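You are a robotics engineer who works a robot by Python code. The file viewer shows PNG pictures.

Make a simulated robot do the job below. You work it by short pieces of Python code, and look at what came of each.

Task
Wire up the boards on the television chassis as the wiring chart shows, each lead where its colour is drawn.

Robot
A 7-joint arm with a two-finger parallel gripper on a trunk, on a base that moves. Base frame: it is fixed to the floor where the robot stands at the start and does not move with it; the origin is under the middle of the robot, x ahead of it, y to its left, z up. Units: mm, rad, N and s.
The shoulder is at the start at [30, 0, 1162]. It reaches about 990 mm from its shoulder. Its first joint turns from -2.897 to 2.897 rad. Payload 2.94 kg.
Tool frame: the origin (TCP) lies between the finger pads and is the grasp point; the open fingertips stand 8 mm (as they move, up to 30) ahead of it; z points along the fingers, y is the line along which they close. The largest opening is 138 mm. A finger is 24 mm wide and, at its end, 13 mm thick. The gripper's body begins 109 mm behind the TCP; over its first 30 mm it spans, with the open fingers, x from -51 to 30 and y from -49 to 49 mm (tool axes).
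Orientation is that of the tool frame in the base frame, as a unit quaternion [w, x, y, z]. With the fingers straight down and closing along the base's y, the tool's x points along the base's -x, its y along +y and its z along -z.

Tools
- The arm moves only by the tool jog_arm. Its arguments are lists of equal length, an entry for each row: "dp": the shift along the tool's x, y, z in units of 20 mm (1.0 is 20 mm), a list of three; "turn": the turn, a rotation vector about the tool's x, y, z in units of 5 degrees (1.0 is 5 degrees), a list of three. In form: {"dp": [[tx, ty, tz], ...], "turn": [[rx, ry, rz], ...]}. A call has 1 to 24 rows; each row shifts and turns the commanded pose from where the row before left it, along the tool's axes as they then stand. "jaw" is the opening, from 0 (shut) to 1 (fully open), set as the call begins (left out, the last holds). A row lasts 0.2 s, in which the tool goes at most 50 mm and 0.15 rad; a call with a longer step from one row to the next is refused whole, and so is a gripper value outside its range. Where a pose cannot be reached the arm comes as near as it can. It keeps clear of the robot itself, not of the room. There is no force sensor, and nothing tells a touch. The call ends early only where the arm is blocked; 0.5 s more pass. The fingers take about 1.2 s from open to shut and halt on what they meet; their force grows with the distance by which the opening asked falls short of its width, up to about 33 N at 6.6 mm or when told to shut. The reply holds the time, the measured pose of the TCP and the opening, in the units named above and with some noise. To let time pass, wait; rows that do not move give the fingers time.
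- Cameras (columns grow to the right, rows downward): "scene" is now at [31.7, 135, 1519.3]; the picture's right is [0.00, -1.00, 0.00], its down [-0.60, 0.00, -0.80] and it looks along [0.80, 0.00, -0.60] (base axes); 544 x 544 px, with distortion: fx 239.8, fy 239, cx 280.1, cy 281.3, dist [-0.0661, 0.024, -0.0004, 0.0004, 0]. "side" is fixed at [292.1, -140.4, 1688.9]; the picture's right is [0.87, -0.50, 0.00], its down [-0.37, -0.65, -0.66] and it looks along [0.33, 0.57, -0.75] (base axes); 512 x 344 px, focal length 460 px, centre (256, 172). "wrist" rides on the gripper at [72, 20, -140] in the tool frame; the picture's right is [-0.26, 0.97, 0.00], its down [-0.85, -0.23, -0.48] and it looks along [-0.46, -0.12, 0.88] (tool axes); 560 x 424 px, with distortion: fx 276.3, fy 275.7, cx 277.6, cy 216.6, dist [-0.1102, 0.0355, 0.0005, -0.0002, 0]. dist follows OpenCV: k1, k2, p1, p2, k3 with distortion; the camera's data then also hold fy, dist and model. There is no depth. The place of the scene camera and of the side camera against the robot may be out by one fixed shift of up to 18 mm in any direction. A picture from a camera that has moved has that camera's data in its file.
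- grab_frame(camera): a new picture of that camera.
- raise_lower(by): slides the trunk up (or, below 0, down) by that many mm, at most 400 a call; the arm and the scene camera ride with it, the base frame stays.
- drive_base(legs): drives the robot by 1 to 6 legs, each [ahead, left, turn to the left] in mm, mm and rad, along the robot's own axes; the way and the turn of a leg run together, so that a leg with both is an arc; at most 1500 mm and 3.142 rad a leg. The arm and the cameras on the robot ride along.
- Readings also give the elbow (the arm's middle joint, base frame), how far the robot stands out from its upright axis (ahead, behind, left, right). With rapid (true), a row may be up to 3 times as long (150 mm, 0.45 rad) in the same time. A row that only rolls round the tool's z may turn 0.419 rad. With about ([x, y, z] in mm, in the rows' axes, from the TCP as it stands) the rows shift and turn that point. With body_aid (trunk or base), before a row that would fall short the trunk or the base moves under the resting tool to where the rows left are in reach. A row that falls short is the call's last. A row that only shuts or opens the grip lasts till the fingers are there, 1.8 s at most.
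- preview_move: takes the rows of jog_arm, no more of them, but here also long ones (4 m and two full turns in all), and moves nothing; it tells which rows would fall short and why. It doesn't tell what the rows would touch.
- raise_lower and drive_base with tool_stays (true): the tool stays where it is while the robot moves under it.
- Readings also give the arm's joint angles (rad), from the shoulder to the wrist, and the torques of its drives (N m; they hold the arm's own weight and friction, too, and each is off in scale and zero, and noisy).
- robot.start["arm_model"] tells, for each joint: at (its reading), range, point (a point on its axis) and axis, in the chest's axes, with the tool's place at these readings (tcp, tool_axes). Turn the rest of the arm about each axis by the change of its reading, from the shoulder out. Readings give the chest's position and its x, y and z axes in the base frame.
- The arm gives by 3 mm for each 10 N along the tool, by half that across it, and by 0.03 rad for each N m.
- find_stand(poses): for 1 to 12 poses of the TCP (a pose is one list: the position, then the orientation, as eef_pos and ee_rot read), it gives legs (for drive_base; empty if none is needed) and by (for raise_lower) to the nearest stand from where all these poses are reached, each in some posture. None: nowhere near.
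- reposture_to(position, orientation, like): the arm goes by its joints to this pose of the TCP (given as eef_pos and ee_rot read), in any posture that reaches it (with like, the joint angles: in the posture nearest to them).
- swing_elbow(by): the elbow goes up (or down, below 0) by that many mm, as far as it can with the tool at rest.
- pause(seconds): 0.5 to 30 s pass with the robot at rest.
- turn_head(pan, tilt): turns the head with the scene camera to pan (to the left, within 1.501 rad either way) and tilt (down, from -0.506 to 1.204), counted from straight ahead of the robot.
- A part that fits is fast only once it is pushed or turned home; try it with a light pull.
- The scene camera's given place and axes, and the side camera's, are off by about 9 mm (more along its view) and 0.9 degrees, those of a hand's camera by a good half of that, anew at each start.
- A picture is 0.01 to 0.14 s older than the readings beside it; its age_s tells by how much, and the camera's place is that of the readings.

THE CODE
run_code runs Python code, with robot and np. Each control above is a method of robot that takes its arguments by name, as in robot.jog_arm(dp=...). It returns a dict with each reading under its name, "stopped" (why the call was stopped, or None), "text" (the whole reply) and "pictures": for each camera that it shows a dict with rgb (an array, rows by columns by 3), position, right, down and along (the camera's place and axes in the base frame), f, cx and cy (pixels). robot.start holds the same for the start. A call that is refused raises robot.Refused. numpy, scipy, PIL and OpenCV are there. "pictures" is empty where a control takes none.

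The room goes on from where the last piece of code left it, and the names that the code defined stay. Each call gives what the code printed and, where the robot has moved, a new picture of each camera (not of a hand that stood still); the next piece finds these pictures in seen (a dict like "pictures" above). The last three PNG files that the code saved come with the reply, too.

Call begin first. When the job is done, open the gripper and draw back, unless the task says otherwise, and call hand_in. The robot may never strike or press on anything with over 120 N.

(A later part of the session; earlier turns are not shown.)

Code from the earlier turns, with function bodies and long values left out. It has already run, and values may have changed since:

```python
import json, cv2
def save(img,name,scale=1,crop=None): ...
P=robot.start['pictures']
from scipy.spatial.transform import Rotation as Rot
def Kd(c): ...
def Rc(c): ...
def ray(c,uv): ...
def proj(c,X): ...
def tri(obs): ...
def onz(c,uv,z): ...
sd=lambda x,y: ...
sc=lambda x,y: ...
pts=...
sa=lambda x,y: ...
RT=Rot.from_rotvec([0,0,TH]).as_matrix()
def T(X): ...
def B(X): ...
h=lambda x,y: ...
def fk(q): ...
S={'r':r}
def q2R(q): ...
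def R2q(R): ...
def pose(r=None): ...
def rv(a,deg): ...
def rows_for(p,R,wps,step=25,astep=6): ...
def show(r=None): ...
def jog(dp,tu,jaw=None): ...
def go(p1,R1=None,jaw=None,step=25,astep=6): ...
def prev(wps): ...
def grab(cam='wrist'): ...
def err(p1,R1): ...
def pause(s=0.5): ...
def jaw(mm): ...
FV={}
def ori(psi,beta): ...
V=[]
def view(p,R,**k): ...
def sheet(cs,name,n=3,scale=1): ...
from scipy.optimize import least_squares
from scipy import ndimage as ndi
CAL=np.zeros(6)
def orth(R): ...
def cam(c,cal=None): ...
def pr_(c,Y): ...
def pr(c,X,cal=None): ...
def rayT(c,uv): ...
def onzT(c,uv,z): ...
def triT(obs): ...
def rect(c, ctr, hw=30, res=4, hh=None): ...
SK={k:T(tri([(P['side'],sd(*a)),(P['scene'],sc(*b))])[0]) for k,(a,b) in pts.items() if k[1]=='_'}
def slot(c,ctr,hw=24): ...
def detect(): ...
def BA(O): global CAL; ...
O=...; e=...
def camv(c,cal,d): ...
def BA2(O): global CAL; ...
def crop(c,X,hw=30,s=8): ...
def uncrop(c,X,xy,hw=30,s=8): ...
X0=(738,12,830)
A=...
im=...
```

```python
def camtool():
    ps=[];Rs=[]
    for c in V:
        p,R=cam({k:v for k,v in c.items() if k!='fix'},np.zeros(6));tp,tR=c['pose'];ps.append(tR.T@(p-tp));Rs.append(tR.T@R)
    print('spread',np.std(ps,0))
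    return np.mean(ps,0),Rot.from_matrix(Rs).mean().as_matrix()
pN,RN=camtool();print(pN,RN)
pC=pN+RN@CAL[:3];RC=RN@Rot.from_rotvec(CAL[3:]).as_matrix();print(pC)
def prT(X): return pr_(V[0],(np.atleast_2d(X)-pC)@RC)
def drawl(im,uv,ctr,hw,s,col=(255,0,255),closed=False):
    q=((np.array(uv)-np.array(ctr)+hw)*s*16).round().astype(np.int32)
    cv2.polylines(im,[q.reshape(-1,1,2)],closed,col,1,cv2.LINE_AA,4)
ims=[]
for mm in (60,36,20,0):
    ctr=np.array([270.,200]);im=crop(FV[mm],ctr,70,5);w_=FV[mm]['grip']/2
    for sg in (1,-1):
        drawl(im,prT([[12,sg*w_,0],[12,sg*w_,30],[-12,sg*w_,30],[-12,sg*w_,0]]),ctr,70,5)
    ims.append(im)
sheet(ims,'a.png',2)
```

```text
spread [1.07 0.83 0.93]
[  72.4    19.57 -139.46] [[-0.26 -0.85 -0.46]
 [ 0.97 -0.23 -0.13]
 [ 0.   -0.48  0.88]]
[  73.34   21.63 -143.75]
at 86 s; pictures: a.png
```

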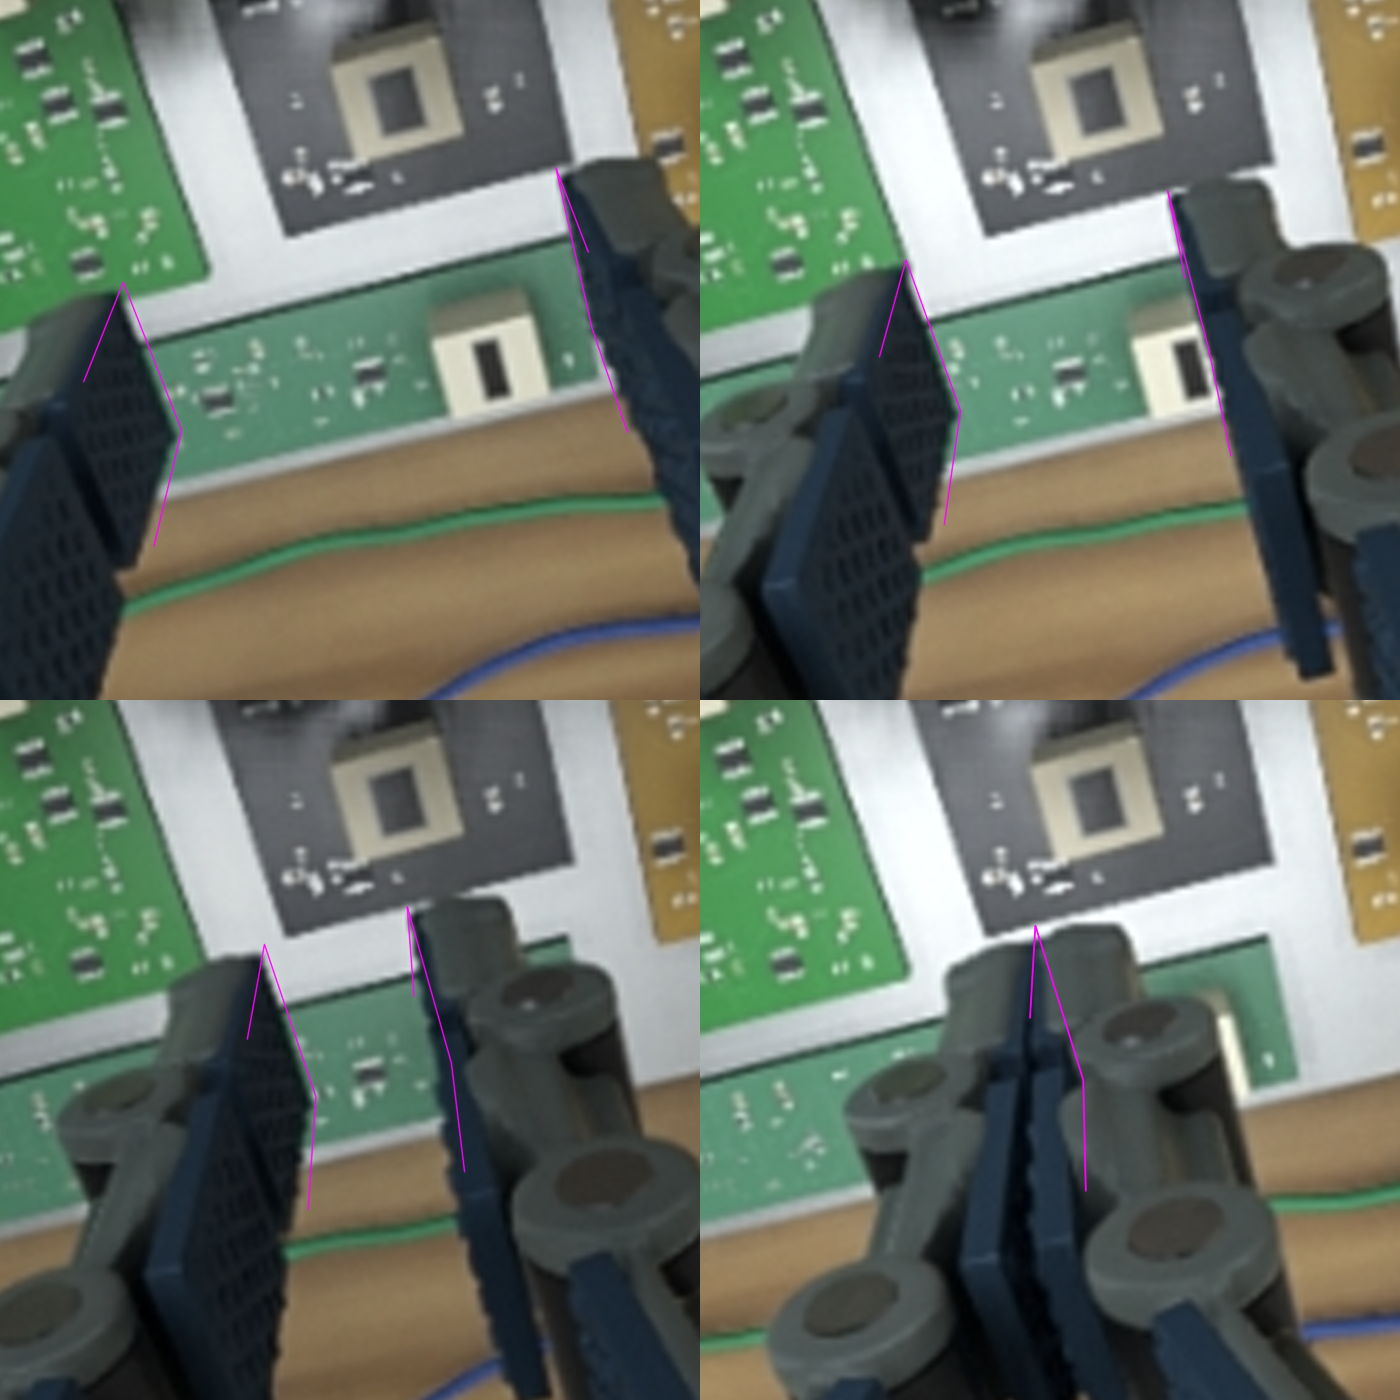

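```python
E=[]
for c in V:
    if 'fix' not in c: continue
    p,R=c['fix'];tR=R@RC.T;tp=p-tR@pC
    p2,R2=cam({k:v for k,v in c.items() if k!='fix'});tp2=p2-R2@RC.T@pC
    p3=c['pose'][0]+c['pose'][1]@pC
    E.append(np.r_[c['pose'][0]-tp,tp2-tp,p2-p,p3-p,np.degrees(Rot.from_matrix(c['pose'][1]@tR.T).as_rotvec()),np.degrees(Rot.from_matrix(R2@R.T).as_rotvec())])
E=np.array(E);print(E.std(0).reshape(-1,3));print(E.mean(0).reshape(-1,3));print(E[:,[0,1,2,3,4,5,12,13,14]])
```

```text
[[0.71 0.57 0.89]
 [0.47 0.58 0.63]
 [0.4  0.57 0.62]
 [0.79 0.64 0.95]
 [0.08 0.1  0.09]
 [0.06 0.06 0.03]]
[[-0.54  0.26  0.08]
 [ 0.    0.03  0.  ]
 [-0.02  0.03  0.03]
 [-0.51  0.2   0.1 ]
 [ 0.02 -0.   -0.01]
 [-0.01  0.    0.01]]
[[-1.23 -0.06 -0.89  0.35 -0.4  -0.16 -0.06 -0.09  0.12]
 [ 0.12 -0.61 -0.46  0.06  0.12 -0.25  0.03 -0.13  0.01]
 [-0.98  0.04 -0.9   0.88  1.05  1.14  0.06 -0.2  -0.08]
 [ 0.6   0.26  1.05 -0.93 -0.69  0.7   0.02 -0.06 -0.1 ]
 [ 0.2  -0.3   0.43  0.36 -0.69  0.73  0.03  0.03 -0.02]
 [-1.5   1.18  0.41 -0.12  0.28 -0.29  0.09  0.13 -0.08]
 [-0.87  0.51  0.25 -0.26  0.08 -0.08 -0.05 -0.02 -0.03]
 [-0.81  0.71  0.56 -0.01  0.97  0.08 -0.09 -0.06  0.04]
 [-1.02  0.73  1.22  0.02 -0.19 -1.03 -0.07 -0.07  0.03]
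 [ 0.58  0.   -0.14  0.02 -0.06  0.55  0.13  0.15  0.02]
 [ 0.24 -0.27  0.88  0.87 -0.02  0.71  0.03  0.06  0.12]
 [-1.18  0.5  -0.21 -0.06  1.04 -0.77 -0.04 -0.04 -0.18]
 [-1.29  0.73  1.33  0.19 -0.78 -0.57  0.14 -0.02  0.03]
 [-0.88 -0.85 -2.18 -0.08 -0.26 -0.97  0.17  0.04  0.13]
 [ 0.29  1.07  0.31 -0.65  0.39 -0.06  0.08  0.04 -0.15]
 [-0.9   0.57 -0.38 -0.61 -0.37  0.31 -0.11  0.19  0.04]]
at 86 s; pictures: none, as the robot has not moved
```

```python
DIM={'h':dict(W=18,Lb=20,T=12,w=14,t=4.5,L=9.5),'u':dict(W=18,Lb=20,T=12,w=12,t=8.4,L=11)}
def boxes(d): return [(np.array([-d['T']/2,-d['W']/2,-d['Lb']]),np.array([d['T']/2,d['W']/2,0.])),(np.array([-d['t']/2,-d['w']/2,0.]),np.array([d['t']/2,d['w']/2,d['L']]))]
def unit_edges(n=7):
    out=[]
    for a in range(3):
        b,c_=(a+1)%3,(a+2)%3
        for i in (0,1):
            for j in (0,1):
                for t in np.linspace(.14,.86,n):
                    f=np.zeros(3);f[a]=t;f[b]=i;f[c_]=j;out.append((f,a))
    return np.array([o[0] for o in out]),np.array([o[1] for o in out])
UF,UA=unit_edges()
def hit(o,X,lo,hi,eps=.12):
    d=X-o
    with np.errstate(divide='ignore',invalid='ignore'):
        t1=(lo+eps-o)/d;t2=(hi-eps-o)/d
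    tn=np.minimum(t1,t2).max(1);tf=np.maximum(t1,t2).min(1)
    return (tn<tf)&(tn<1)&(tf>0)
def bpts(bx): return np.vstack([lo+UF*(hi-lo) for lo,hi in bx]),np.tile(UA,len(bx))
def finger_boxes(g):
    g=g/2;o=[]
    for s in (1,-1):
        for (x,y0,y1,z0,z1) in [(12,0,13,-5,29.5),(14,4,20,-12,6),(12.5,0,16,-45,-5),(15,3,24,-52,-30)]:
            ys=sorted([s*(g+y0),s*(g+y1)]);o.append((np.array([-x,ys[0],z0]),np.array([x,ys[1],z1])))
    return o
def toolpose(c):
    p,R=cam(c);tR=R@RC.T;return p-tR@pC,tR
def visible(c,p,R,bx,extra=None):
    X,A=bpts(bx);o=R.T@(cam(c)[0]-p);vis=np.ones(len(X),bool)
    for lo,hi in bx: vis&=~hit(o,X,lo,hi)
    W=X@R.T+p
    if abs(c['f']-276.3)<1:
        tp,tR=toolpose(c);Xt=(W-tp)@tR
        for lo,hi in finger_boxes(c['grip']): vis&=~hit(pC,Xt,lo,hi,0)
    if extra: vis&=extra(X,W)
    return vis
def edge_search(img,uv,nr,rad):
    ts=np.arange(-rad-1,rad+1.01,.25);P_=uv[:,None,:]+ts[None,:,None]*nr[:,None,:]
    tg=np.stack([-nr[:,1],nr[:,0]],1);acc=0
    for k in (-1,0,1):
        Q=(P_+k*.8*tg[:,None,:]).astype(np.float32)
        acc=acc+cv2.remap(img,Q[...,0],Q[...,1],cv2.INTER_CUBIC,borderMode=cv2.BORDER_REPLICATE)/3
    g=np.linalg.norm(acc[:,4:]-acc[:,:-4],axis=2);t=ts[2:-2]
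    gw=g*np.exp(-.5*(t/(rad*.9))**2);i=np.clip(gw.argmax(1),1,len(t)-2);ar=np.arange(len(i))
    for _ in range(3):
        i=np.clip(i+(g[ar,i+1]>g[ar,i]).astype(int)-(g[ar,i-1]>g[ar,i]).astype(int),1,len(t)-2)
    a,b,c_=g[ar,i-1],g[ar,i],g[ar,i+1];den=a-2*b+c_
    off=t[i]+.25*np.clip(np.where(den<-1e-6,.5*(a-c_)/np.minimum(den,-1e-6),0),-1,1)
    wgt=np.clip((b-4)/12,0,1)*(np.abs(off)<rad)
    return off,wgt
def fitmodel(cs,model,x0,sig,rads=(4,3,2,1.5,1.5),extra=None):
    # model(x,c)->(p,R,boxes); sig: prior widths
    x=np.array(x0,float);sig=np.array(sig,float);x0=x.copy()
    for rad in rads:
        M=[]
        for c in cs:
            p,R,bx=model(x,c);vis=visible(c,p,R,bx,extra);X,A=bpts(bx);X=X[vis];A=A[vis]
            uv=pr(c,X@R.T+p);u2=pr(c,(X+np.eye(3)[A]*.5)@R.T+p);tg=u2-uv;ln=np.linalg.norm(tg,axis=1);tg/=ln[:,None];nr=np.stack([-tg[:,1],tg[:,0]],1)
            off,wg=edge_search(c['rgb'].astype(np.float32),uv,nr,rad)
            L=np.array([(hi-lo)[a] for lo,hi in bx for a in UA])[vis]*ln*2
            M.append((vis,uv+off[:,None]*nr,nr,wg*np.sqrt(np.clip(L/14,0,1))))
        def f(x):
            o=[]
            for c,(vis,tgt,nr,wg) in zip(cs,M):
                p,R,bx=model(x,c);X=bpts(bx)[0][vis];o.append(((pr(c,X@R.T+p)-tgt)*nr).sum(1)*wg/.4)
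            return np.concatenate(o+[(x-x0)/sig])
        res=least_squares(f,x,loss='cauchy' if rad<2.5 else 'soft_l1',f_scale=1.5,x_scale=np.minimum(sig,1));x=res.x
    return x,np.sqrt((res.fun[:-len(x)]**2).mean())*.4
def overlay(c,objs,ctr=None,hw=35,s=7,cols=((255,0,255),(0,255,255),(255,255,0)),gain=1):
    if ctr is None: ctr=pr(c,objs[0][0])[0]
    im=crop(c,ctr,hw,s)
    if gain!=1: im=(255*(im/255.)**(1/gain)).astype(np.uint8)
    for (p,R,bx),col in zip(objs,cols):
        vis=visible(c,p,R,bx);X=bpts(bx)[0][vis]
        for q in (pr(c,X@R.T+p)-ctr+hw)*s: cv2.circle(im,(int(round(q[0]*16)),int(round(q[1]*16))),20,col,-1,cv2.LINE_AA,4)
    return im
def m_dims(x,c):
    d=dict(zip(['W','Lb','T','w','t','L'],x[4:10]));p=np.array([x[0],x[1],x[2]+d['T']/2])
    k=[id(a) for a in cs].index(id(c))
    return p+x[10+3*k:13+3*k],ori(x[3],90),boxes(d)
ims=[]
for name,idx,x0 in [('grnR',[4,8,9,16],[733,4,819.5,270,18,20,12,14,4.5,9.5]),('grnL',[0,5,11,13,15],[737,353,820.5,90,18,20,12,14,4.5,9.5]),('redR',[4,9,14,16],[836,50,819.5,270,18,20,12,12,8.4,11])]:
    cs=[V[i] for i in idx]
    if name=='grnL': cs.pop(1)
    x,e=fitmodel(cs,m_dims,x0+[0]*3*len(cs),[5,5,5,5,2,2,3,2,2,2]+[.1]*3*len(cs))
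    print(name,x[:10],e)
    ims+=[overlay(c,[m_dims(x,c)],hw=28,s=7) for c in cs]
sheet(ims,'a.png',4)
```

```text
grnR [733.13   4.3  821.17 271.17  17.5   19.25  11.08  13.79   0.93   9.32] 0.3751551023252314
grnL [738.5  352.89 821.33  87.34  17.7   19.26  11.08  13.99   0.8    9.31] 0.32578513745481796
redR [836.1   50.04 820.26 268.31  17.61  19.45  11.4   12.51   8.38  11.55] 0.3855351857189613
at 86 s; pictures: a.png
```

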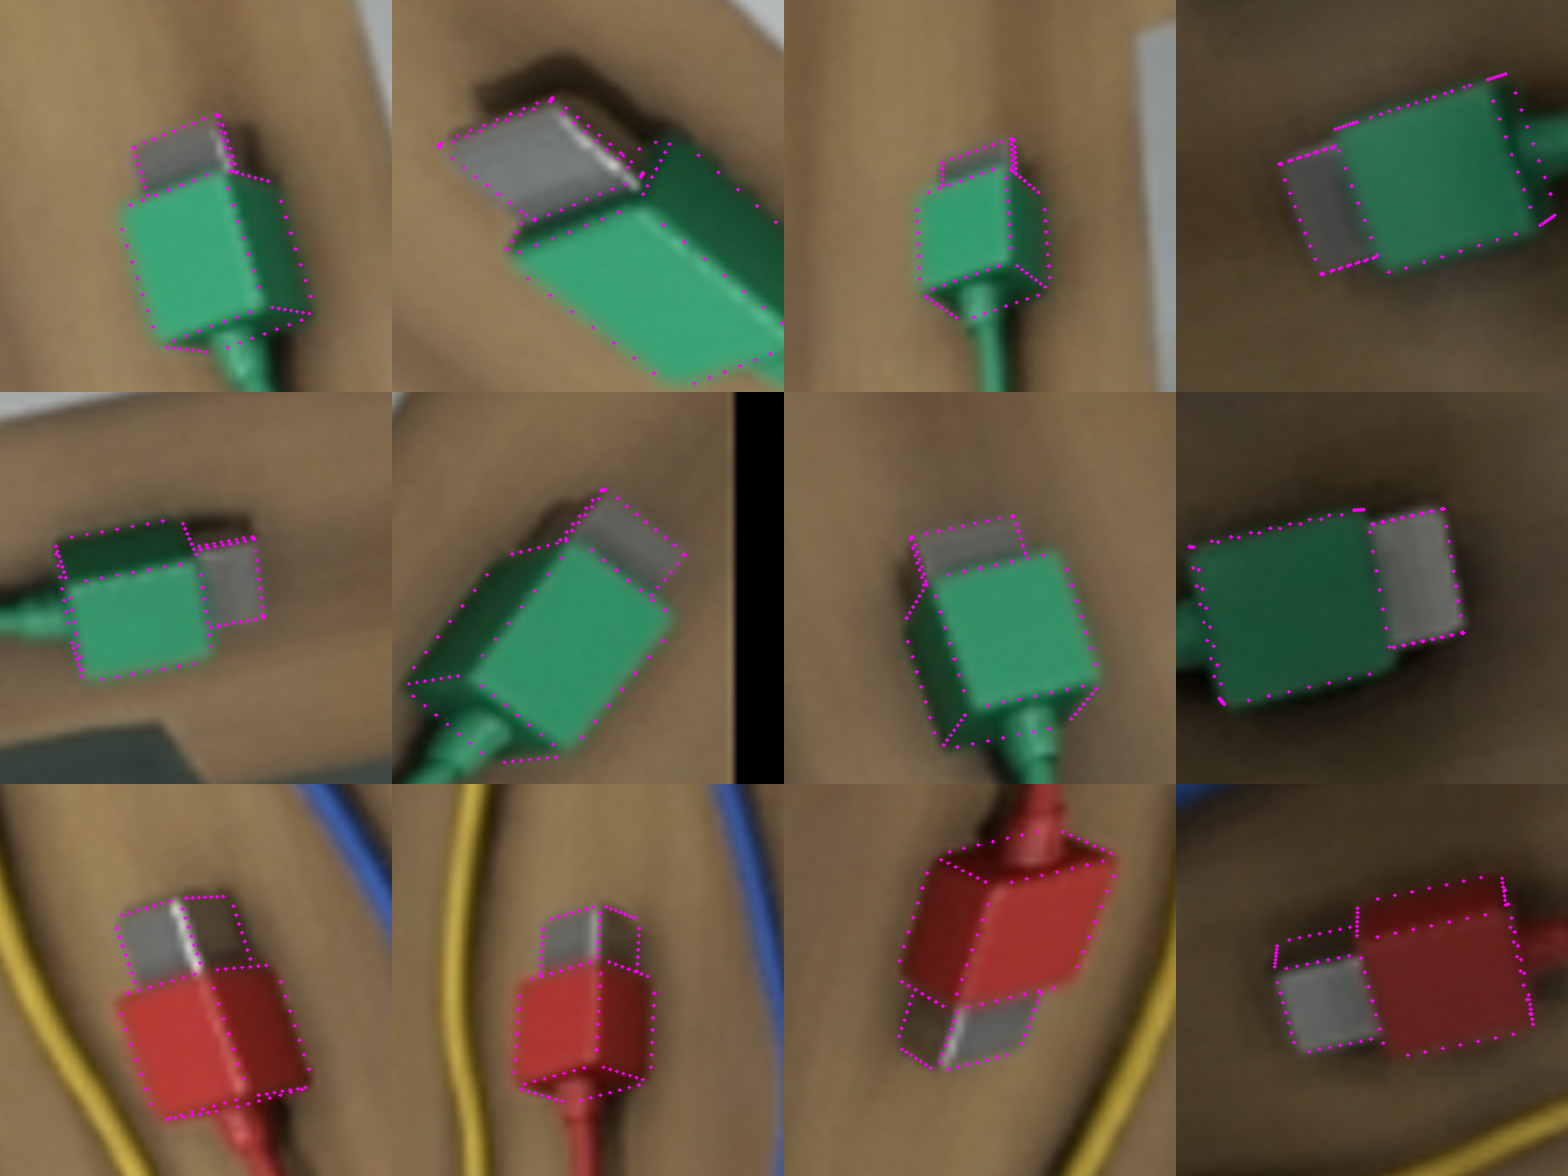

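```python
DIM={'h':dict(W=17.8,Lb=19.5,T=11.5,w=13.9,t=4.4,L=9.1),'u':dict(W=17.8,Lb=19.5,T=11.5,w=12.3,t=8.2,L=11.5)}
ZP=826.5
LOG=[]
def grab(cam_='wrist'):
    c=dict(robot.grab_frame(camera=cam_)['pictures'][cam_]);c['pose']=pose();c['q']=S['r']['joint angles'];c['grip']=S['r']['grip_width']
    if cam_=='wrist':
        p,R=cam(c);tR=R@RC.T;tp=.6*(p-tR@pC)+.4*c['pose'][0];c['fix']=(tp+tR@pC,R);c['cmd']=S.get('cmd')
    return c
def resync():
    pause();S['cmd']=toolpose(grab())
resync()
def mv(p1,R1=None,jaw=None,step=25,astep=6,via=()):
    p,R=S['cmd']
    if R1 is None:R1=R
    ok=jog(*rows_for(p,R,list(via)+[(p1,R1)],step,astep),None if jaw is None else jaw/138)
    if ok:
        S['cmd']=(np.array(p1,float),R1);e=err(p1,R1);LOG.append(np.r_[e[0],e[1]])
        if np.linalg.norm(e[0])>5 or np.linalg.norm(e[1])>2: print('LARGE ERR',e)
    else: resync()
    return ok
def mvr(d,**k): return mv(S['cmd'][0]+np.array(d,float),**k)
def grasp_pose(pp,psi,beta,clear=1.5,gap=2.0):
    Rp=ori(psi,90);Rt=ori(psi,beta);cx=-6+clear;cz=-gap-(11.7-cx)/np.tan(np.radians(beta))
    C1=np.array(pp,float)+Rp@np.array([cx,0,cz]);return C1+12*Rt[:,0]-29.5*Rt[:,2],Rt
def fit_lying(cs,x0,kind,zsig=.3,rads=(6,4,3,2,1.5,1.5)):
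    m=lambda x,c:(np.array([x[0],x[1],x[3]]),ori(x[2],90),boxes(DIM[kind]))
    x,e=fitmodel(cs,m,list(x0[:3])+[x0[3] if len(x0)>3 else ZP],[5,5,8,zsig],rads)
    return x,e,[overlay(c,[m(x,c)]) for c in cs]
def links():
    r=S['r'];_,_,ps,as_=fk(np.array(r['joint angles']));A=np.array(r['chest axes']).T
    return np.array([T(A@p+r['chest position']) for p in ps]),np.array([T(A@a) for a in as_])
gp,gR=grasp_pose((738.5,352.9,ZP),87.3,55);print(gp)
prev([((700,150,960),ori(180,0)),((700,250,960),ori(120,30)),(gp+[0,0,80],gR),(gp,gR),(gp+[0,0,80],gR),((673,240,940),ori(90,-35)),((673,240,890),ori(90,-35))])
mv((700,150,960),ori(180,0),jaw=34)
mv(gp+[0,0,80],gR,via=[((700,250,960),ori(120,30))]);show();print(links()[0],LOG)
```

```text
[737.06 322.31 848.75]
every row is in reach
p [738.77 320.32 928.  ] z [ 0.04  0.82 -0.57] y [ 1.   -0.05  0.  ] grip 34.0 q [0.358, 0.906, 0.38, 1.749, 0.946, 0.857, 0.75] stop None
[[ 224.93  133.72 1022.3 ]
 [ 224.91  133.71 1162.3 ]
 [ 304.56  104.02 1228.97]
 [ 513.19   39.79 1359.45]
 [ 600.87   53.16 1282.91]
 [ 725.83   99.32 1085.74]
 [ 728.56  156.51 1045.47]] [array([-0.39, -0.84,  0.5 , -0.36, -0.07, -0.1 ]), array([ 1.71, -1.99, -0.75, -0.09, -0.01, -0.09])]
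at 93 s; pictures: scene, wrist, side
```

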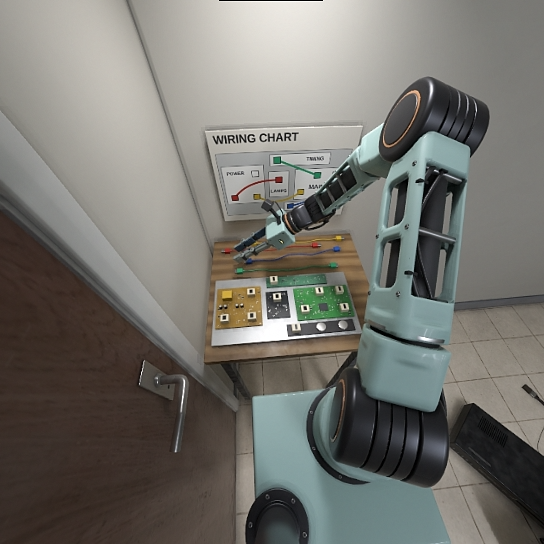

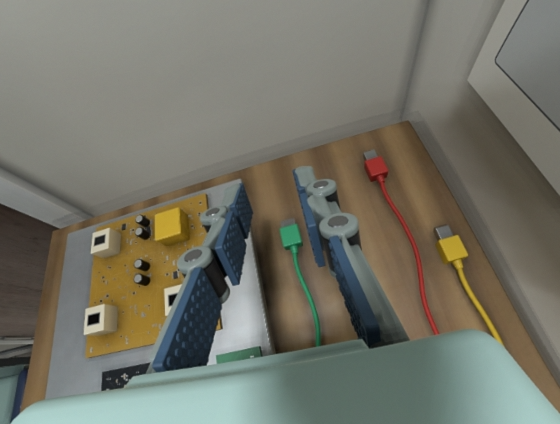

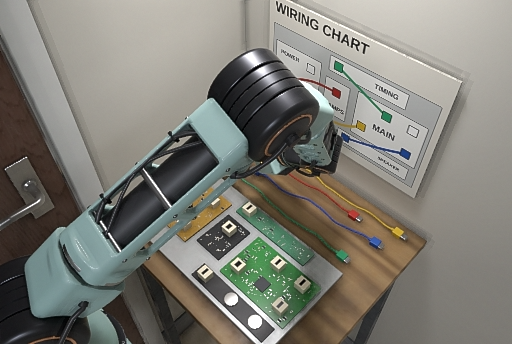

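```python
pause();c1=grab()
print('table corner',onzT(c1,(409,121),820.5),onzT(c1,(473,262),820.5),onzT(c1,(240,172),820.5))
print('chart corner',triT([(c1,(468,80)),(P['side'],sa(115,428))]))
mv(gp+[0,0,20]);pause();c2=grab();show()
x,e,ims=fit_lying([c1,c2],(738.5,352.9,87.3),'h',zsig=2);print(x,e,err(*S['cmd']))
x2,e,im2=fit_lying([c2],(738.5,352.9,87.3),'h');print(x2,e)
sheet(ims+im2,'a.png')
```

```text
table corner [899.06 440.76 820.5 ] [885.62 276.66 820.5 ] [699.96 439.85 820.5 ]
chart corner (array([965.07, 450.96, 847.09]), array([0.84, 0.84]))
p [738.62 320.88 868.3 ] z [ 0.04  0.82 -0.57] y [ 1.   -0.05  0.  ] grip 34.0 q [0.356, 1.049, 0.374, 1.698, 0.956, 0.805, 0.66] stop None
[738.21 353.27  90.39 826.92] 0.5944289249514741 (array([ 1.56, -1.42, -0.45]), array([-0.04, -0.17,  0.01]))
[738.41 355.8   89.82 823.27] 0.4537164131087532
at 95 s; pictures: scene, wrist, side, a.png
```

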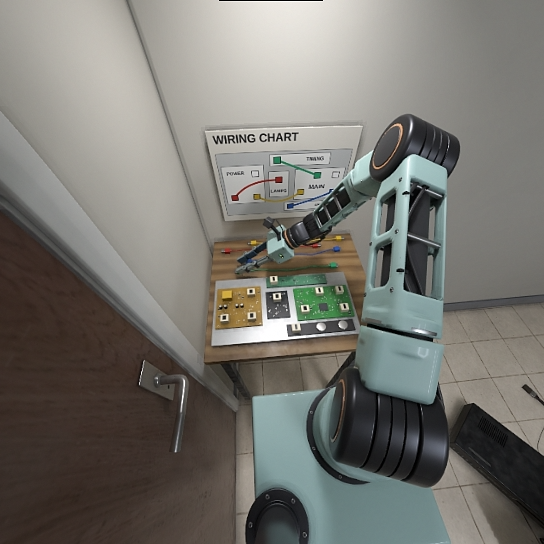

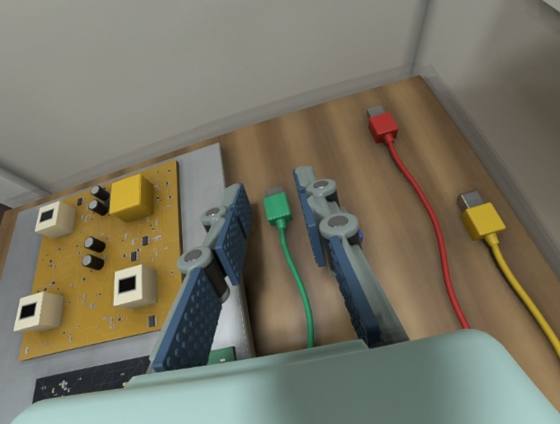

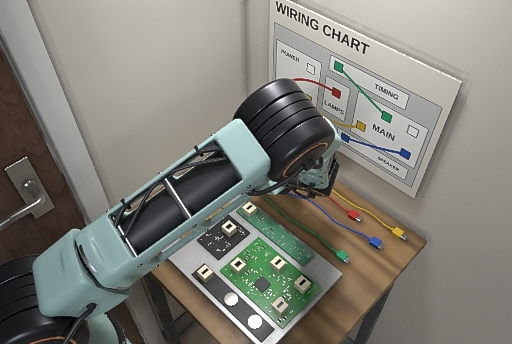

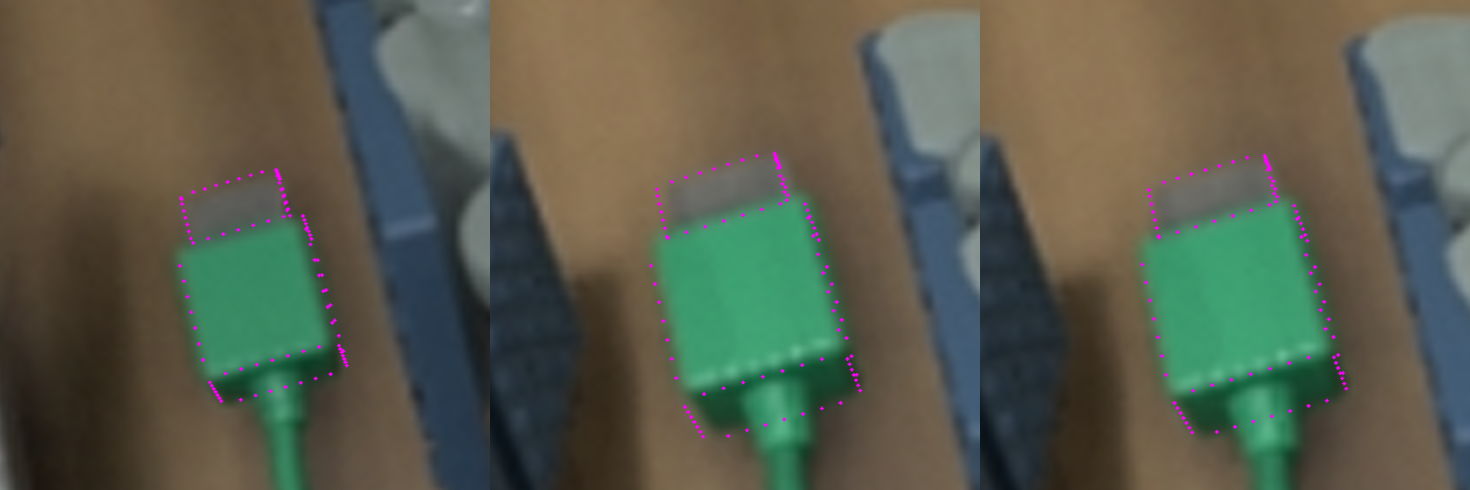

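```python
def irls(fdata,x,x0,sig,n=3,cs_=1.5):
    for _ in range(n):
        r_=fdata(x);w_=1/np.sqrt(1+(r_/cs_)**2)
        x=least_squares(lambda x:np.r_[fdata(x)*w_,(x-x0)/sig],x,x_scale=np.minimum(sig,1),max_nfev=8).x
    return x
def fitmodel(cs,model,x0,sig,rads=(4,3,2,1.5,1.5),extra=None):
    x=np.array(x0,float);sig=np.array(sig,float);x0=x.copy()
    for rad in rads:
        M=[]
        for c in cs:
            p,R,bx=model(x,c);vis=visible(c,p,R,bx,extra);X,A=bpts(bx);X=X[vis];A=A[vis]
            uv=pr(c,X@R.T+p);u2=pr(c,(X+np.eye(3)[A]*.5)@R.T+p);tg=u2-uv;ln=np.linalg.norm(tg,axis=1);tg/=ln[:,None];nr=np.stack([-tg[:,1],tg[:,0]],1)
            off,wg=edge_search(c['rgb'].astype(np.float32),uv,nr,rad)
            L=np.array([(hi-lo)[a] for lo,hi in bx for a in UA])[vis]*ln*2
            M.append((vis,uv+off[:,None]*nr,nr,wg*np.sqrt(np.clip(L/14,0,1))))
        def f(x):
            o=[]
            for c,(vis,tgt,nr,wg) in zip(cs,M):
                p,R,bx=model(x,c);X=bpts(bx)[0][vis];o.append(((pr(c,X@R.T+p)-tgt)*nr).sum(1)*wg/.6)
            return np.concatenate(o)
        x=irls(f,x,x0,sig,cs_=max(1,rad*.6))
    return x,np.sqrt((f(x)**2).mean())*.6
KIND={'P_red':'u','P_yel':'u','P_free':'u','L_red':'u','M_yel':'u','T_grn':'h','M_grn':'h','M_free':'h','M_blu':'h','S_blu':'h'}
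SLOT={'u':(13.3,9.4),'h':(15.3,5.8)}
FILLED=set()
def rectpts(ctr,a,b,n=6):
    X=[];D=[]
    for t in np.linspace(-.36,.36,n):
        for s in (.5,-.5):
            X+=[ctr+[t*a,s*b,0],ctr+[s*a,t*b,0]];D+=[[1,0,0],[0,1,0]]
    return np.array(X),np.array(D,float)
def sockpts():
    X=[];D=[];K_=[]
    for k in SK:
        if k not in FILLED:
            a,b=rectpts(SK[k],*SLOT[KIND[k]]);X.append(a);D.append(b);K_+=[k]*len(a)
        a,b=rectpts(SK[k],*TOP);X.append(a);D.append(b);K_+=[k+'*']*len(a)
    return np.vstack(X),np.vstack(D),np.array(K_)
TOP=(21.4,23.2)
def refine(c,held=None,psig=.7,verbose=True,rads=(3,2,1.5),dbg=False):
    p0,R0_=c.get('fix0') or cam(c);c['fix0']=(p0,R0_);X,D,K_=sockpts()
    tR=R0_@RC.T;tp=p0-tR@pC;Xt=(X-tp)@tR;Y=(X-p0)@R0_;uv=pr_(c,Y)
    vis=(Y[:,2]>40)&(np.hypot(Y[:,0],Y[:,1])/Y[:,2]<1.4)&(uv[:,0]>6)&(uv[:,0]<554)&(uv[:,1]>6)&(uv[:,1]<np.interp(uv[:,0],[0,130,365,480,560],[400,368,335,325,380]))
    for lo,hi in finger_boxes(c['grip'])+[(np.array([-14,-c['grip']/2-45,-110]),np.array([14,-c['grip']/2-2,-45])),(np.array([-14,c['grip']/2+2,-110]),np.array([14,c['grip']/2+45,-45]))]: vis&=~hit(pC,Xt,lo,hi,-1.5)
    if held:
        hp,hR,bx=held;o=hR.T@(pC-hp);Xp=(Xt-hp)@hR
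        for lo,hi in bx: vis&=~hit(o,Xp,lo,hi,-1.5)
    for k in FILLED:
        vis&=~hit(p0,X,SK[k]+[-9,-6,0],SK[k]+[9,6,21],-1)
    X=X[vis];D=D[vis];K_=K_[vis]
    if len(X)<10: 
        if verbose:print('refine: no sockets')
        return np.zeros(6)
    def cp(x): return p0+x[:3],Rot.from_rotvec(np.radians(x[3:])).as_matrix()@R0_
    def P_(x,X): p,R=cp(x);return pr_(c,(X-p)@R)
    x=np.zeros(6);img=c['rgb'].astype(np.float32)
    for rad in rads:
        uv=P_(x,X);tg=P_(x,X+D*.5)-uv;ln=np.linalg.norm(tg,axis=1);tg/=ln[:,None];nr=np.stack([-tg[:,1],tg[:,0]],1)
        off,wg=edge_search(img,uv,nr,rad);tgt=uv+off[:,None]*nr;wg=wg*np.where(np.char.endswith(K_,'*'),.6,1)*np.clip(ln*1.4,0,1)
        f=lambda x:((P_(x,X)-tgt)*nr).sum(1)*wg/.4
        x=irls(f,x,np.zeros(6),np.array([psig]*3+[.07]*3),cs_=max(1,rad*.6))
    c['fix']=cp(x);c['spts']=X
    if verbose:print('refine',x,'n',len(X),'mad %.2f'%np.median(np.abs(((P_(x,X)-tgt)*nr).sum(1))))
    if dbg: return X,K_,((P_(x,X)-tgt)*nr).sum(1),tgt
    return x
# calibrate outline sizes on the survey views
acc={}
for c in V[:15]:
    X,K_,r_,tgt=refine(c,dbg=True,psig=.4)
    for Xi,k,t in zip(X,K_,tgt):
        kk=k.rstrip('*');d0=Xi-SK[kk];d1=onzT(c,t,Xi[2])-SK[kk];sz=TOP if k.endswith('*') else SLOT[KIND[kk]]
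        a=0 if abs(abs(d0[0])-sz[0]/2)<1e-6 else 1
        acc.setdefault((KIND[kk],k.endswith('*'),a,np.sign(d0[a])),[]).append(d1[a])
for k in sorted(acc):print(k,np.median(acc[k]).round(2))
for c in (c1,c2):refine(c)
x,e,ims=fit_lying([c1,c2],(738.5,352.9,89),'h',zsig=2);print(x,e)
x2,e,im2=fit_lying([c2],(738.5,352.9,89),'h');print(x2,e)
print('far edge',onzT(c2,(420,76),820.5),onzT(c2,(490,185),820.5),onzT(c2,(558,295),820.5))
```

```text
refine [ 0.07  0.19 -0.05 -0.04  0.01  0.  ] n 372 mad 0.13
refine [0.07 0.02 0.1  0.01 0.01 0.02] n 310 mad 0.15
refine [-0.   -0.    0.04  0.   -0.01 -0.  ] n 411 mad 0.14
refine [ 0.02  0.01  0.04 -0.   -0.01  0.  ] n 384 mad 0.13
refine [ 0.03  0.07  0.12 -0.02 -0.01  0.  ] n 336 mad 0.13
refine [-0.04 -0.03  0.23  0.   -0.02 -0.01] n 322 mad 0.14
refine [-0.06 -0.09  0.13  0.01 -0.   -0.01] n 361 mad 0.16
refine [-0.07 -0.22  0.38 -0.01  0.02 -0.01] n 337 mad 0.16
refine [ 0.03 -0.04  0.09  0.01  0.    0.01] n 480 mad 0.14
refine [-0.07 -0.05  0.14  0.    0.01  0.02] n 335 mad 0.15
refine [-0.    0.04  0.09 -0.01  0.   -0.  ] n 339 mad 0.14
refine [-0.01 -0.26  0.11  0.05  0.   -0.02] n 360 mad 0.16
refine [-0.09 -0.08  0.14  0.02 -0.01 -0.01] n 313 mad 0.15
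refine [-0.15  0.06 -0.41  0.05 -0.   -0.02] n 274 mad 0.16
refine [-0.05 -0.06 -0.12 -0.02 -0.01 -0.01] n 270 mad 0.19
('h', False, 0, np.float64(-1.0)) -7.68
('h', False, 0, np.float64(1.0)) 7.76
('h', False, 1, np.float64(-1.0)) -2.94
('h', False, 1, np.float64(1.0)) 2.92
('h', True, 0, np.float64(-1.0)) -11.04
('h', True, 0, np.float64(1.0)) 10.84
('h', True, 1, np.float64(-1.0)) -11.79
('h', True, 1, np.float64(1.0)) 12.0
('u', False, 0, np.float64(-1.0)) -6.62
('u', False, 0, np.float64(1.0)) 6.63
('u', False, 1, np.float64(-1.0)) -4.57
('u', False, 1, np.float64(1.0)) 4.67
('u', True, 0, np.float64(-1.0)) -10.99
('u', True, 0, np.float64(1.0)) 10.91
('u', True, 1, np.float64(-1.0)) -12.18
('u', True, 1, np.float64(1.0)) 11.7
refine [-0.06 -0.03  0.19  0.01  0.01  0.01] n 70 mad 0.16
refine [-0.48 -0.72 -0.4  -0.02 -0.01  0.05] n 100 mad 0.24
[737.7  354.29  90.03 823.81] 0.4548940705724638
[738.32 353.06  89.76 826.37] 0.441244139251546
far edge [897.19 440.2  820.5 ] [892.99 316.62 820.5 ] [891.28 235.96 820.5 ]
at 95 s; pictures: none, as the robot has not moved
```

```python
TOP=(21.9,23.8);SLOT={'u':(13.25,9.25),'h':(15.4,5.85)}
def look(held=None,verbose=False):
    pause();c=grab();refine(c,held,verbose=verbose);return c
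def correct(c,p1,R1,**k):
    # move so that the measured tool pose in picture c becomes (p1,R1)
    tp,tR=toolpose(c);cp_,cR=S['cmd']
    return mv(cp_+np.array(p1)-tp,orth(R1@tR.T@cR),**k)
def perr(c,p1,R1):
    tp,tR=toolpose(c);return tp-np.array(p1),np.degrees(Rot.from_matrix(tR@R1.T).as_rotvec())
pl=np.array([738.3,353.1,ZP]);psi=89.8
gp,gR=grasp_pose(pl,psi,55)
correct(c2,gp+[0,0,6],gR);c=look();print(perr(c,gp+[0,0,6],gR))
correct(c,gp,gR,step=3);c=look();print(perr(c,gp,gR))
x,e,ims=fit_lying([c],(*pl[:2],psi),'h');print(x,e);show()
save(ims[0],'a.png')
```

```text
(array([-0.57,  0.41, -0.91]), array([ 0.03, -0.02, -0.2 ]))
(array([0.42, 0.29, 0.64]), array([-0.03, -0.02, -0.18]))
[738.34 353.24  89.98 826.31] 0.43806861377903855
p [738.12 322.47 849.  ] z [ 0.01  0.82 -0.57] y [ 1.   -0.01  0.  ] grip 34.0 q [0.333, 1.105, 0.358, 1.641, 0.922, 0.829, 0.656] stop None
at 97 s; pictures: scene, wrist, side, a.png
```

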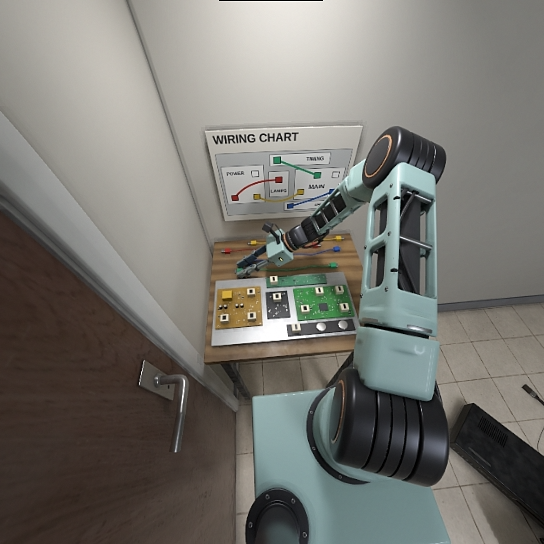

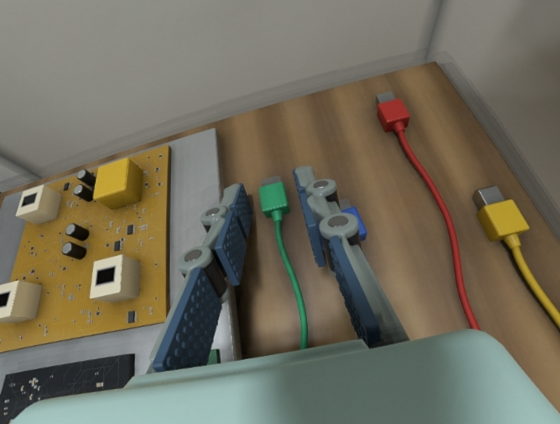

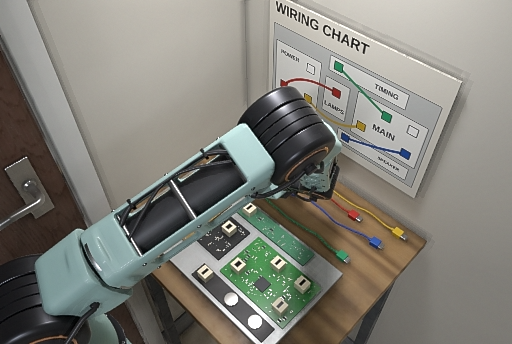

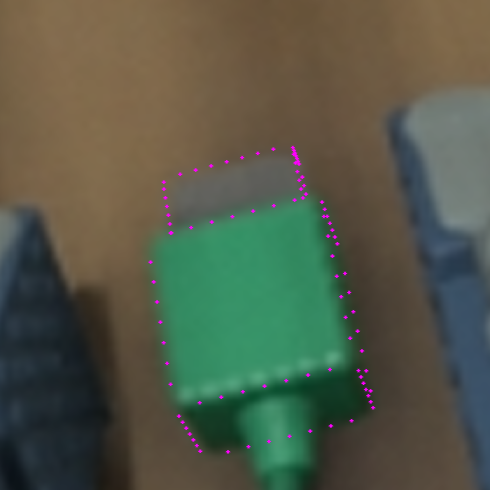

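```python
H={}
def hpose(x): return np.array(x[:3]),Rot.from_rotvec(np.radians([x[4],0,x[5]])).as_matrix()@rv([0,1,0],x[3])
def held(): return (*hpose(H['x']),boxes(DIM[H['kind']]))
def plugpose(c,x=None):
    tp,tR=toolpose(c);p,R=hpose(H['x'] if x is None else x);return tp+tR@p,tR@R
def fit_held(cs,sig=(1,.7,1,3,.5,.5),x0=None,rads=(3,2,1.5,1.5),depth=.25):
    # position parameters: across the view (2) and along it (1, held tight)
    x0=np.array(H['x'] if x0 is None else x0,float);d=x0[:3]-pC;d[1]=0;d/=np.linalg.norm(d);A=np.array([np.cross([0,1,0],d),[0,1,0],d]).T
    full=lambda y:np.r_[x0[:3]+A@y[:3],x0[3:]+y[3:]]
    m=lambda y,c:(*plugpose(c,full(y)),boxes(DIM[H['kind']]))
    sg=np.array(sig,float);sg[2]=depth
    y,e=fitmodel(cs,m,np.zeros(6),sg,rads);return full(y),e,[overlay(c,[m(y,c)],hw=30,s=8) for c in cs]
def set_held(c,x,kind):
    tp,tR=toolpose(c);p=tR.T@(np.array([x[0],x[1],x[3]])-tp);R=tR.T@ori(x[2],90)
    H['x']=np.array([p[0],p[1],p[2],np.degrees(np.arctan2(R[0,2],R[2,2])),0,0]);H['kind']=kind;print('expected',H['x'])
set_held(c,x,'h')
def jaw(mm):
    jog([[0,0,0]],[[0,0,0]],jaw=mm/138);return S['r']['grip_width']
print(jaw(22));print(jaw(0));ca=look(held());print(perr(ca,gp,gR),ca['grip'])
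xa,e,ia=fit_held([ca],sig=(1,.7,1,.5,.5,.5));print(xa,e,plugpose(ca,xa)[0])
mvr([0,0,30],step=10);cb=look(held());xb,e,ib=fit_held([cb],x0=xa);print(xb,e,cb['grip'])
sheet([crop(ca,np.array([273.,200]),30,8),crop(cb,np.array([273.,200]),30,8)]+ia+ib,'a.png',2)
```

```text
expected [-1.41 -0.48 38.21 35.03  0.    0.  ]
21.9
17.8
(array([-0.03,  0.36,  0.25]), array([-0.01,  0.01,  0.18])) 17.8
[-1.25 -0.21 38.3  34.71 -0.04 -0.01] 0.27757615063257157 [737.96 353.5  826.  ]
[-1.58 -0.17 38.17 32.67  0.   -0.21] 0.33862317339303893 17.8
at 100 s; pictures: scene, wrist, side, a.png
```

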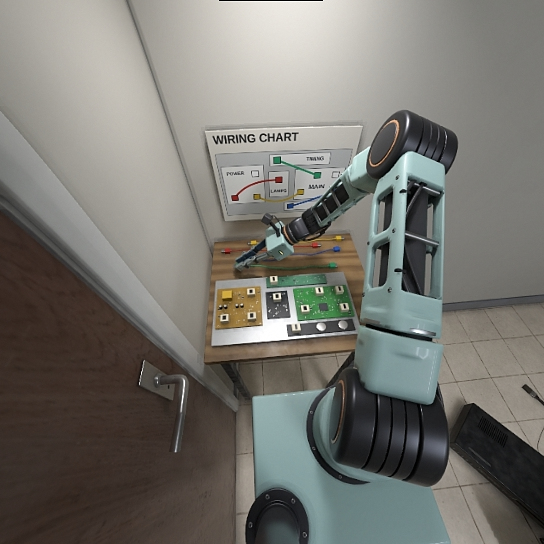

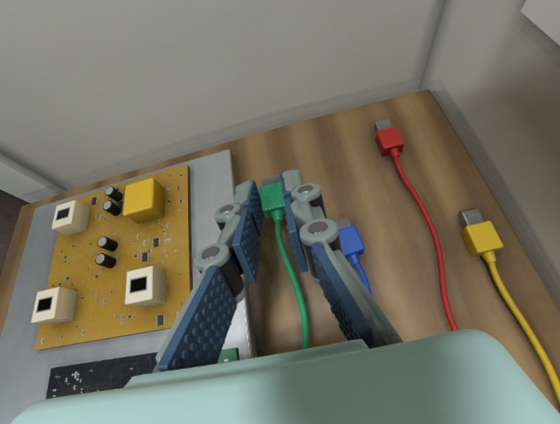

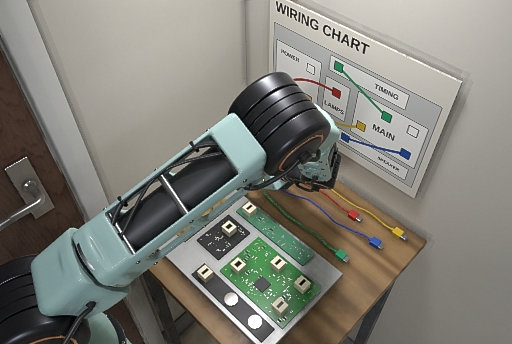

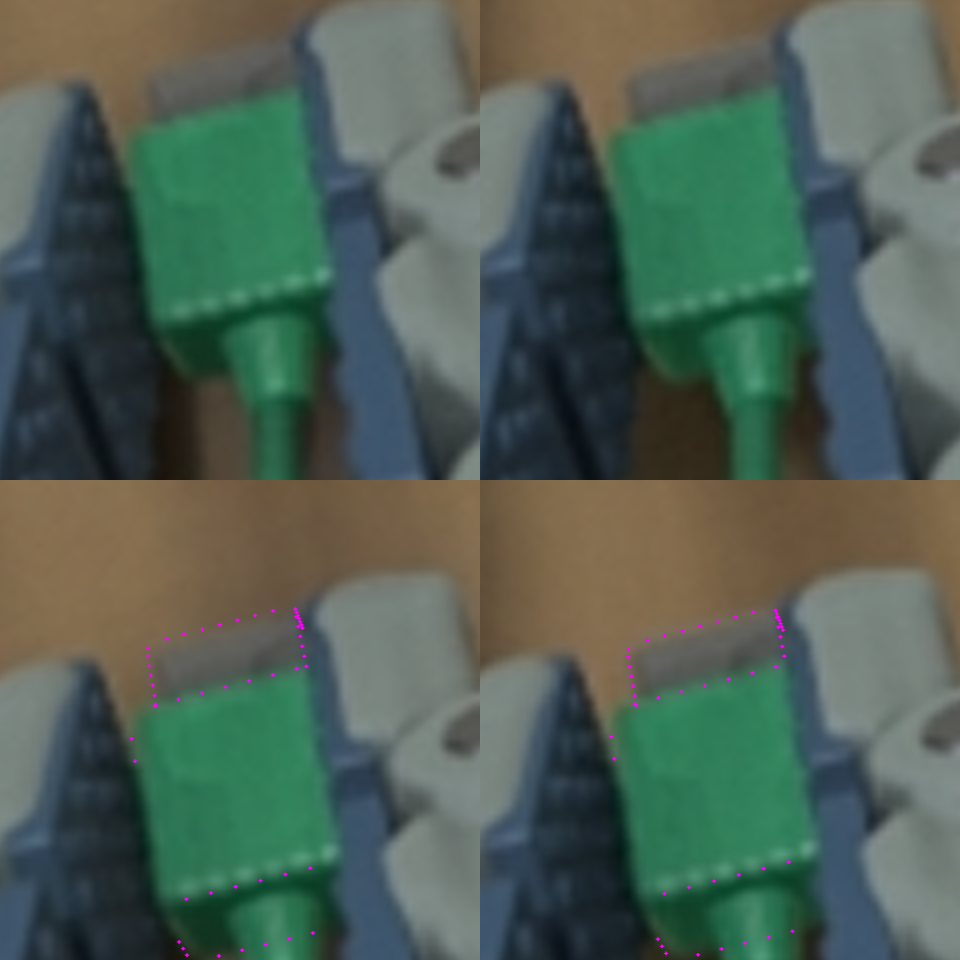

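```python
H['x']=np.array([-1.3,-0.2,38.25,35.0,0,0]);H['ref']=cb
def gam(im,g=1.5): return (255*(im/255.)**(1/g)).astype(np.uint8)
save(gam(V[8]['rgb']),'a.png',3,(100,200,480,380))
save(gam(V[0]['rgb']),'b.png',2)
save(gam(cb['rgb']),'c.png',3,(200,0,560,200))
```

```text
at 100 s; pictures: a.png, b.png, c.png
```

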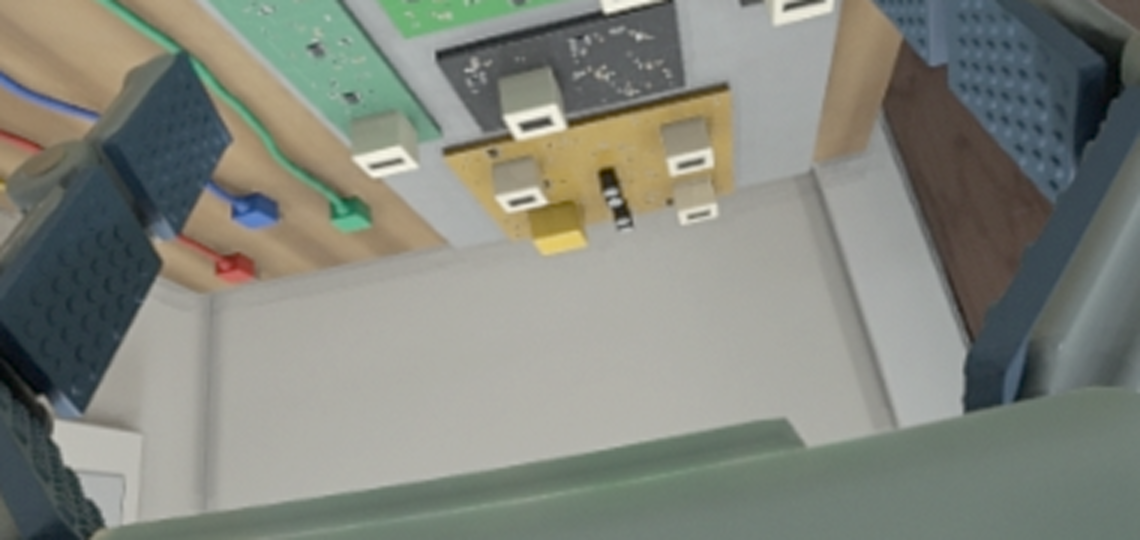

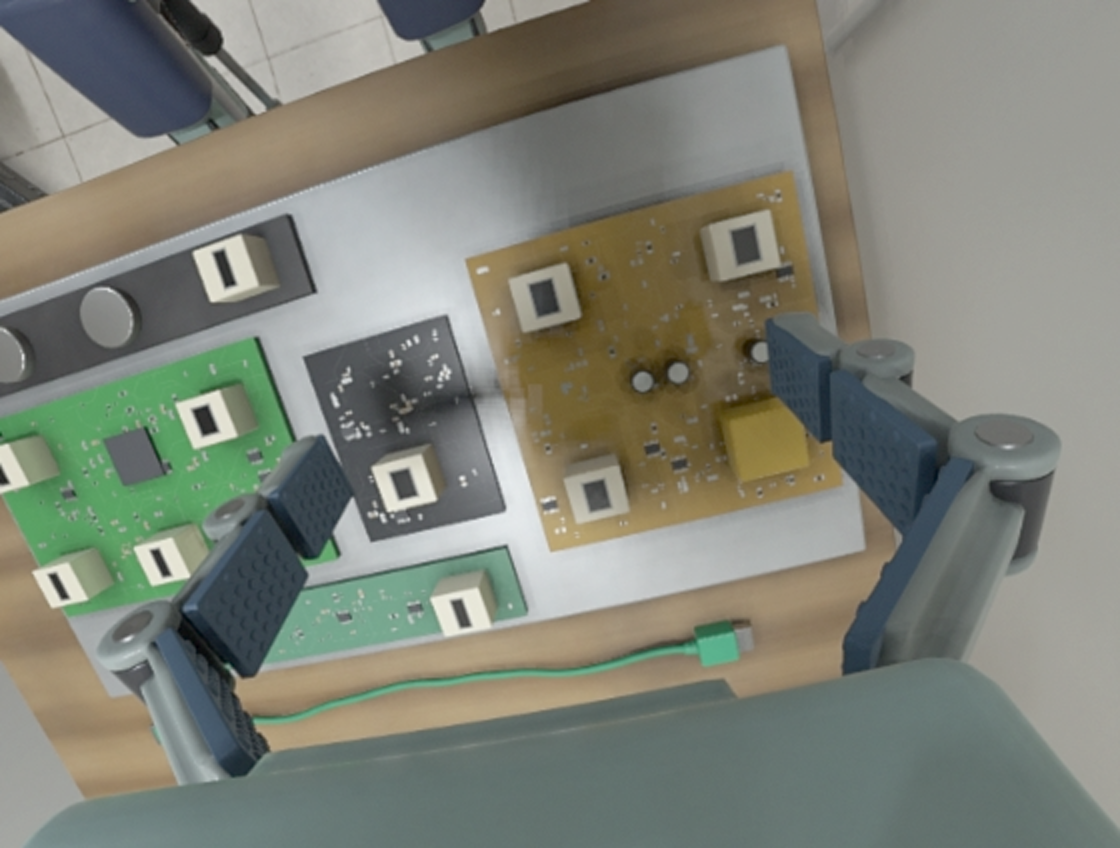

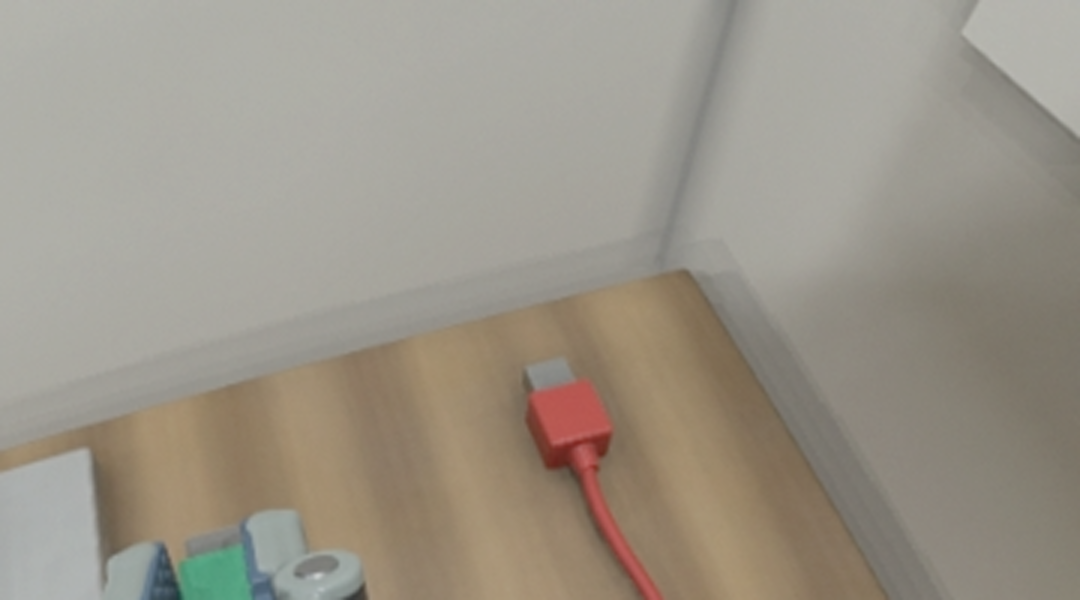

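```python
def vline(obs):
    A=[];b=[]
    for c,uv in obs:
        o,v=rayT(c,uv);n=np.array([-v[1],v[0]]);n/=np.linalg.norm(n);A.append(n);b.append(n@o[:2])
    x=np.linalg.lstsq(np.array(A),np.array(b),rcond=None)[0];return x,np.array(A)@x-b
print('corner',vline([(V[8],(100+210/3,200+340/3)),(V[8],(100+210/3,200+480/3)),(cb,(200+735/3,2)),(cb,(200+665/3,250/3)),(FV[0],(470,293)),(FV[0],(555,378))]))
print('chart BL',triT([(V[8],(100+142/3,200+431/3)),(cb,(200+963/3,34/3)),(c1,(468,80))]))
print('frame',vline([(V[8],(100+820/3,200+210/3)),(V[7],(377,225)),(V[7],(415,335)),(V[13],(150,92)),(V[13],(50,5))]))
print('table left',onzT(V[0],(412,10),820.5),onzT(V[0],(447,265),820.5))
```

```text
corner (array([898.01, 459.66]), array([ 0.03, -2.69,  1.53,  1.61,  5.21, -5.67]))
chart BL (array([896.17, 384.82, 919.41]), array([0.85, 0.22, 0.86]))
frame (array([476.13, 409.28]), array([-0.13, -0.77,  0.92,  0.3 , -0.31]))
table left [464.34 446.86 820.5 ] [700.84 444.32 820.5 ]
at 100 s; pictures: none, as the robot has not moved
```

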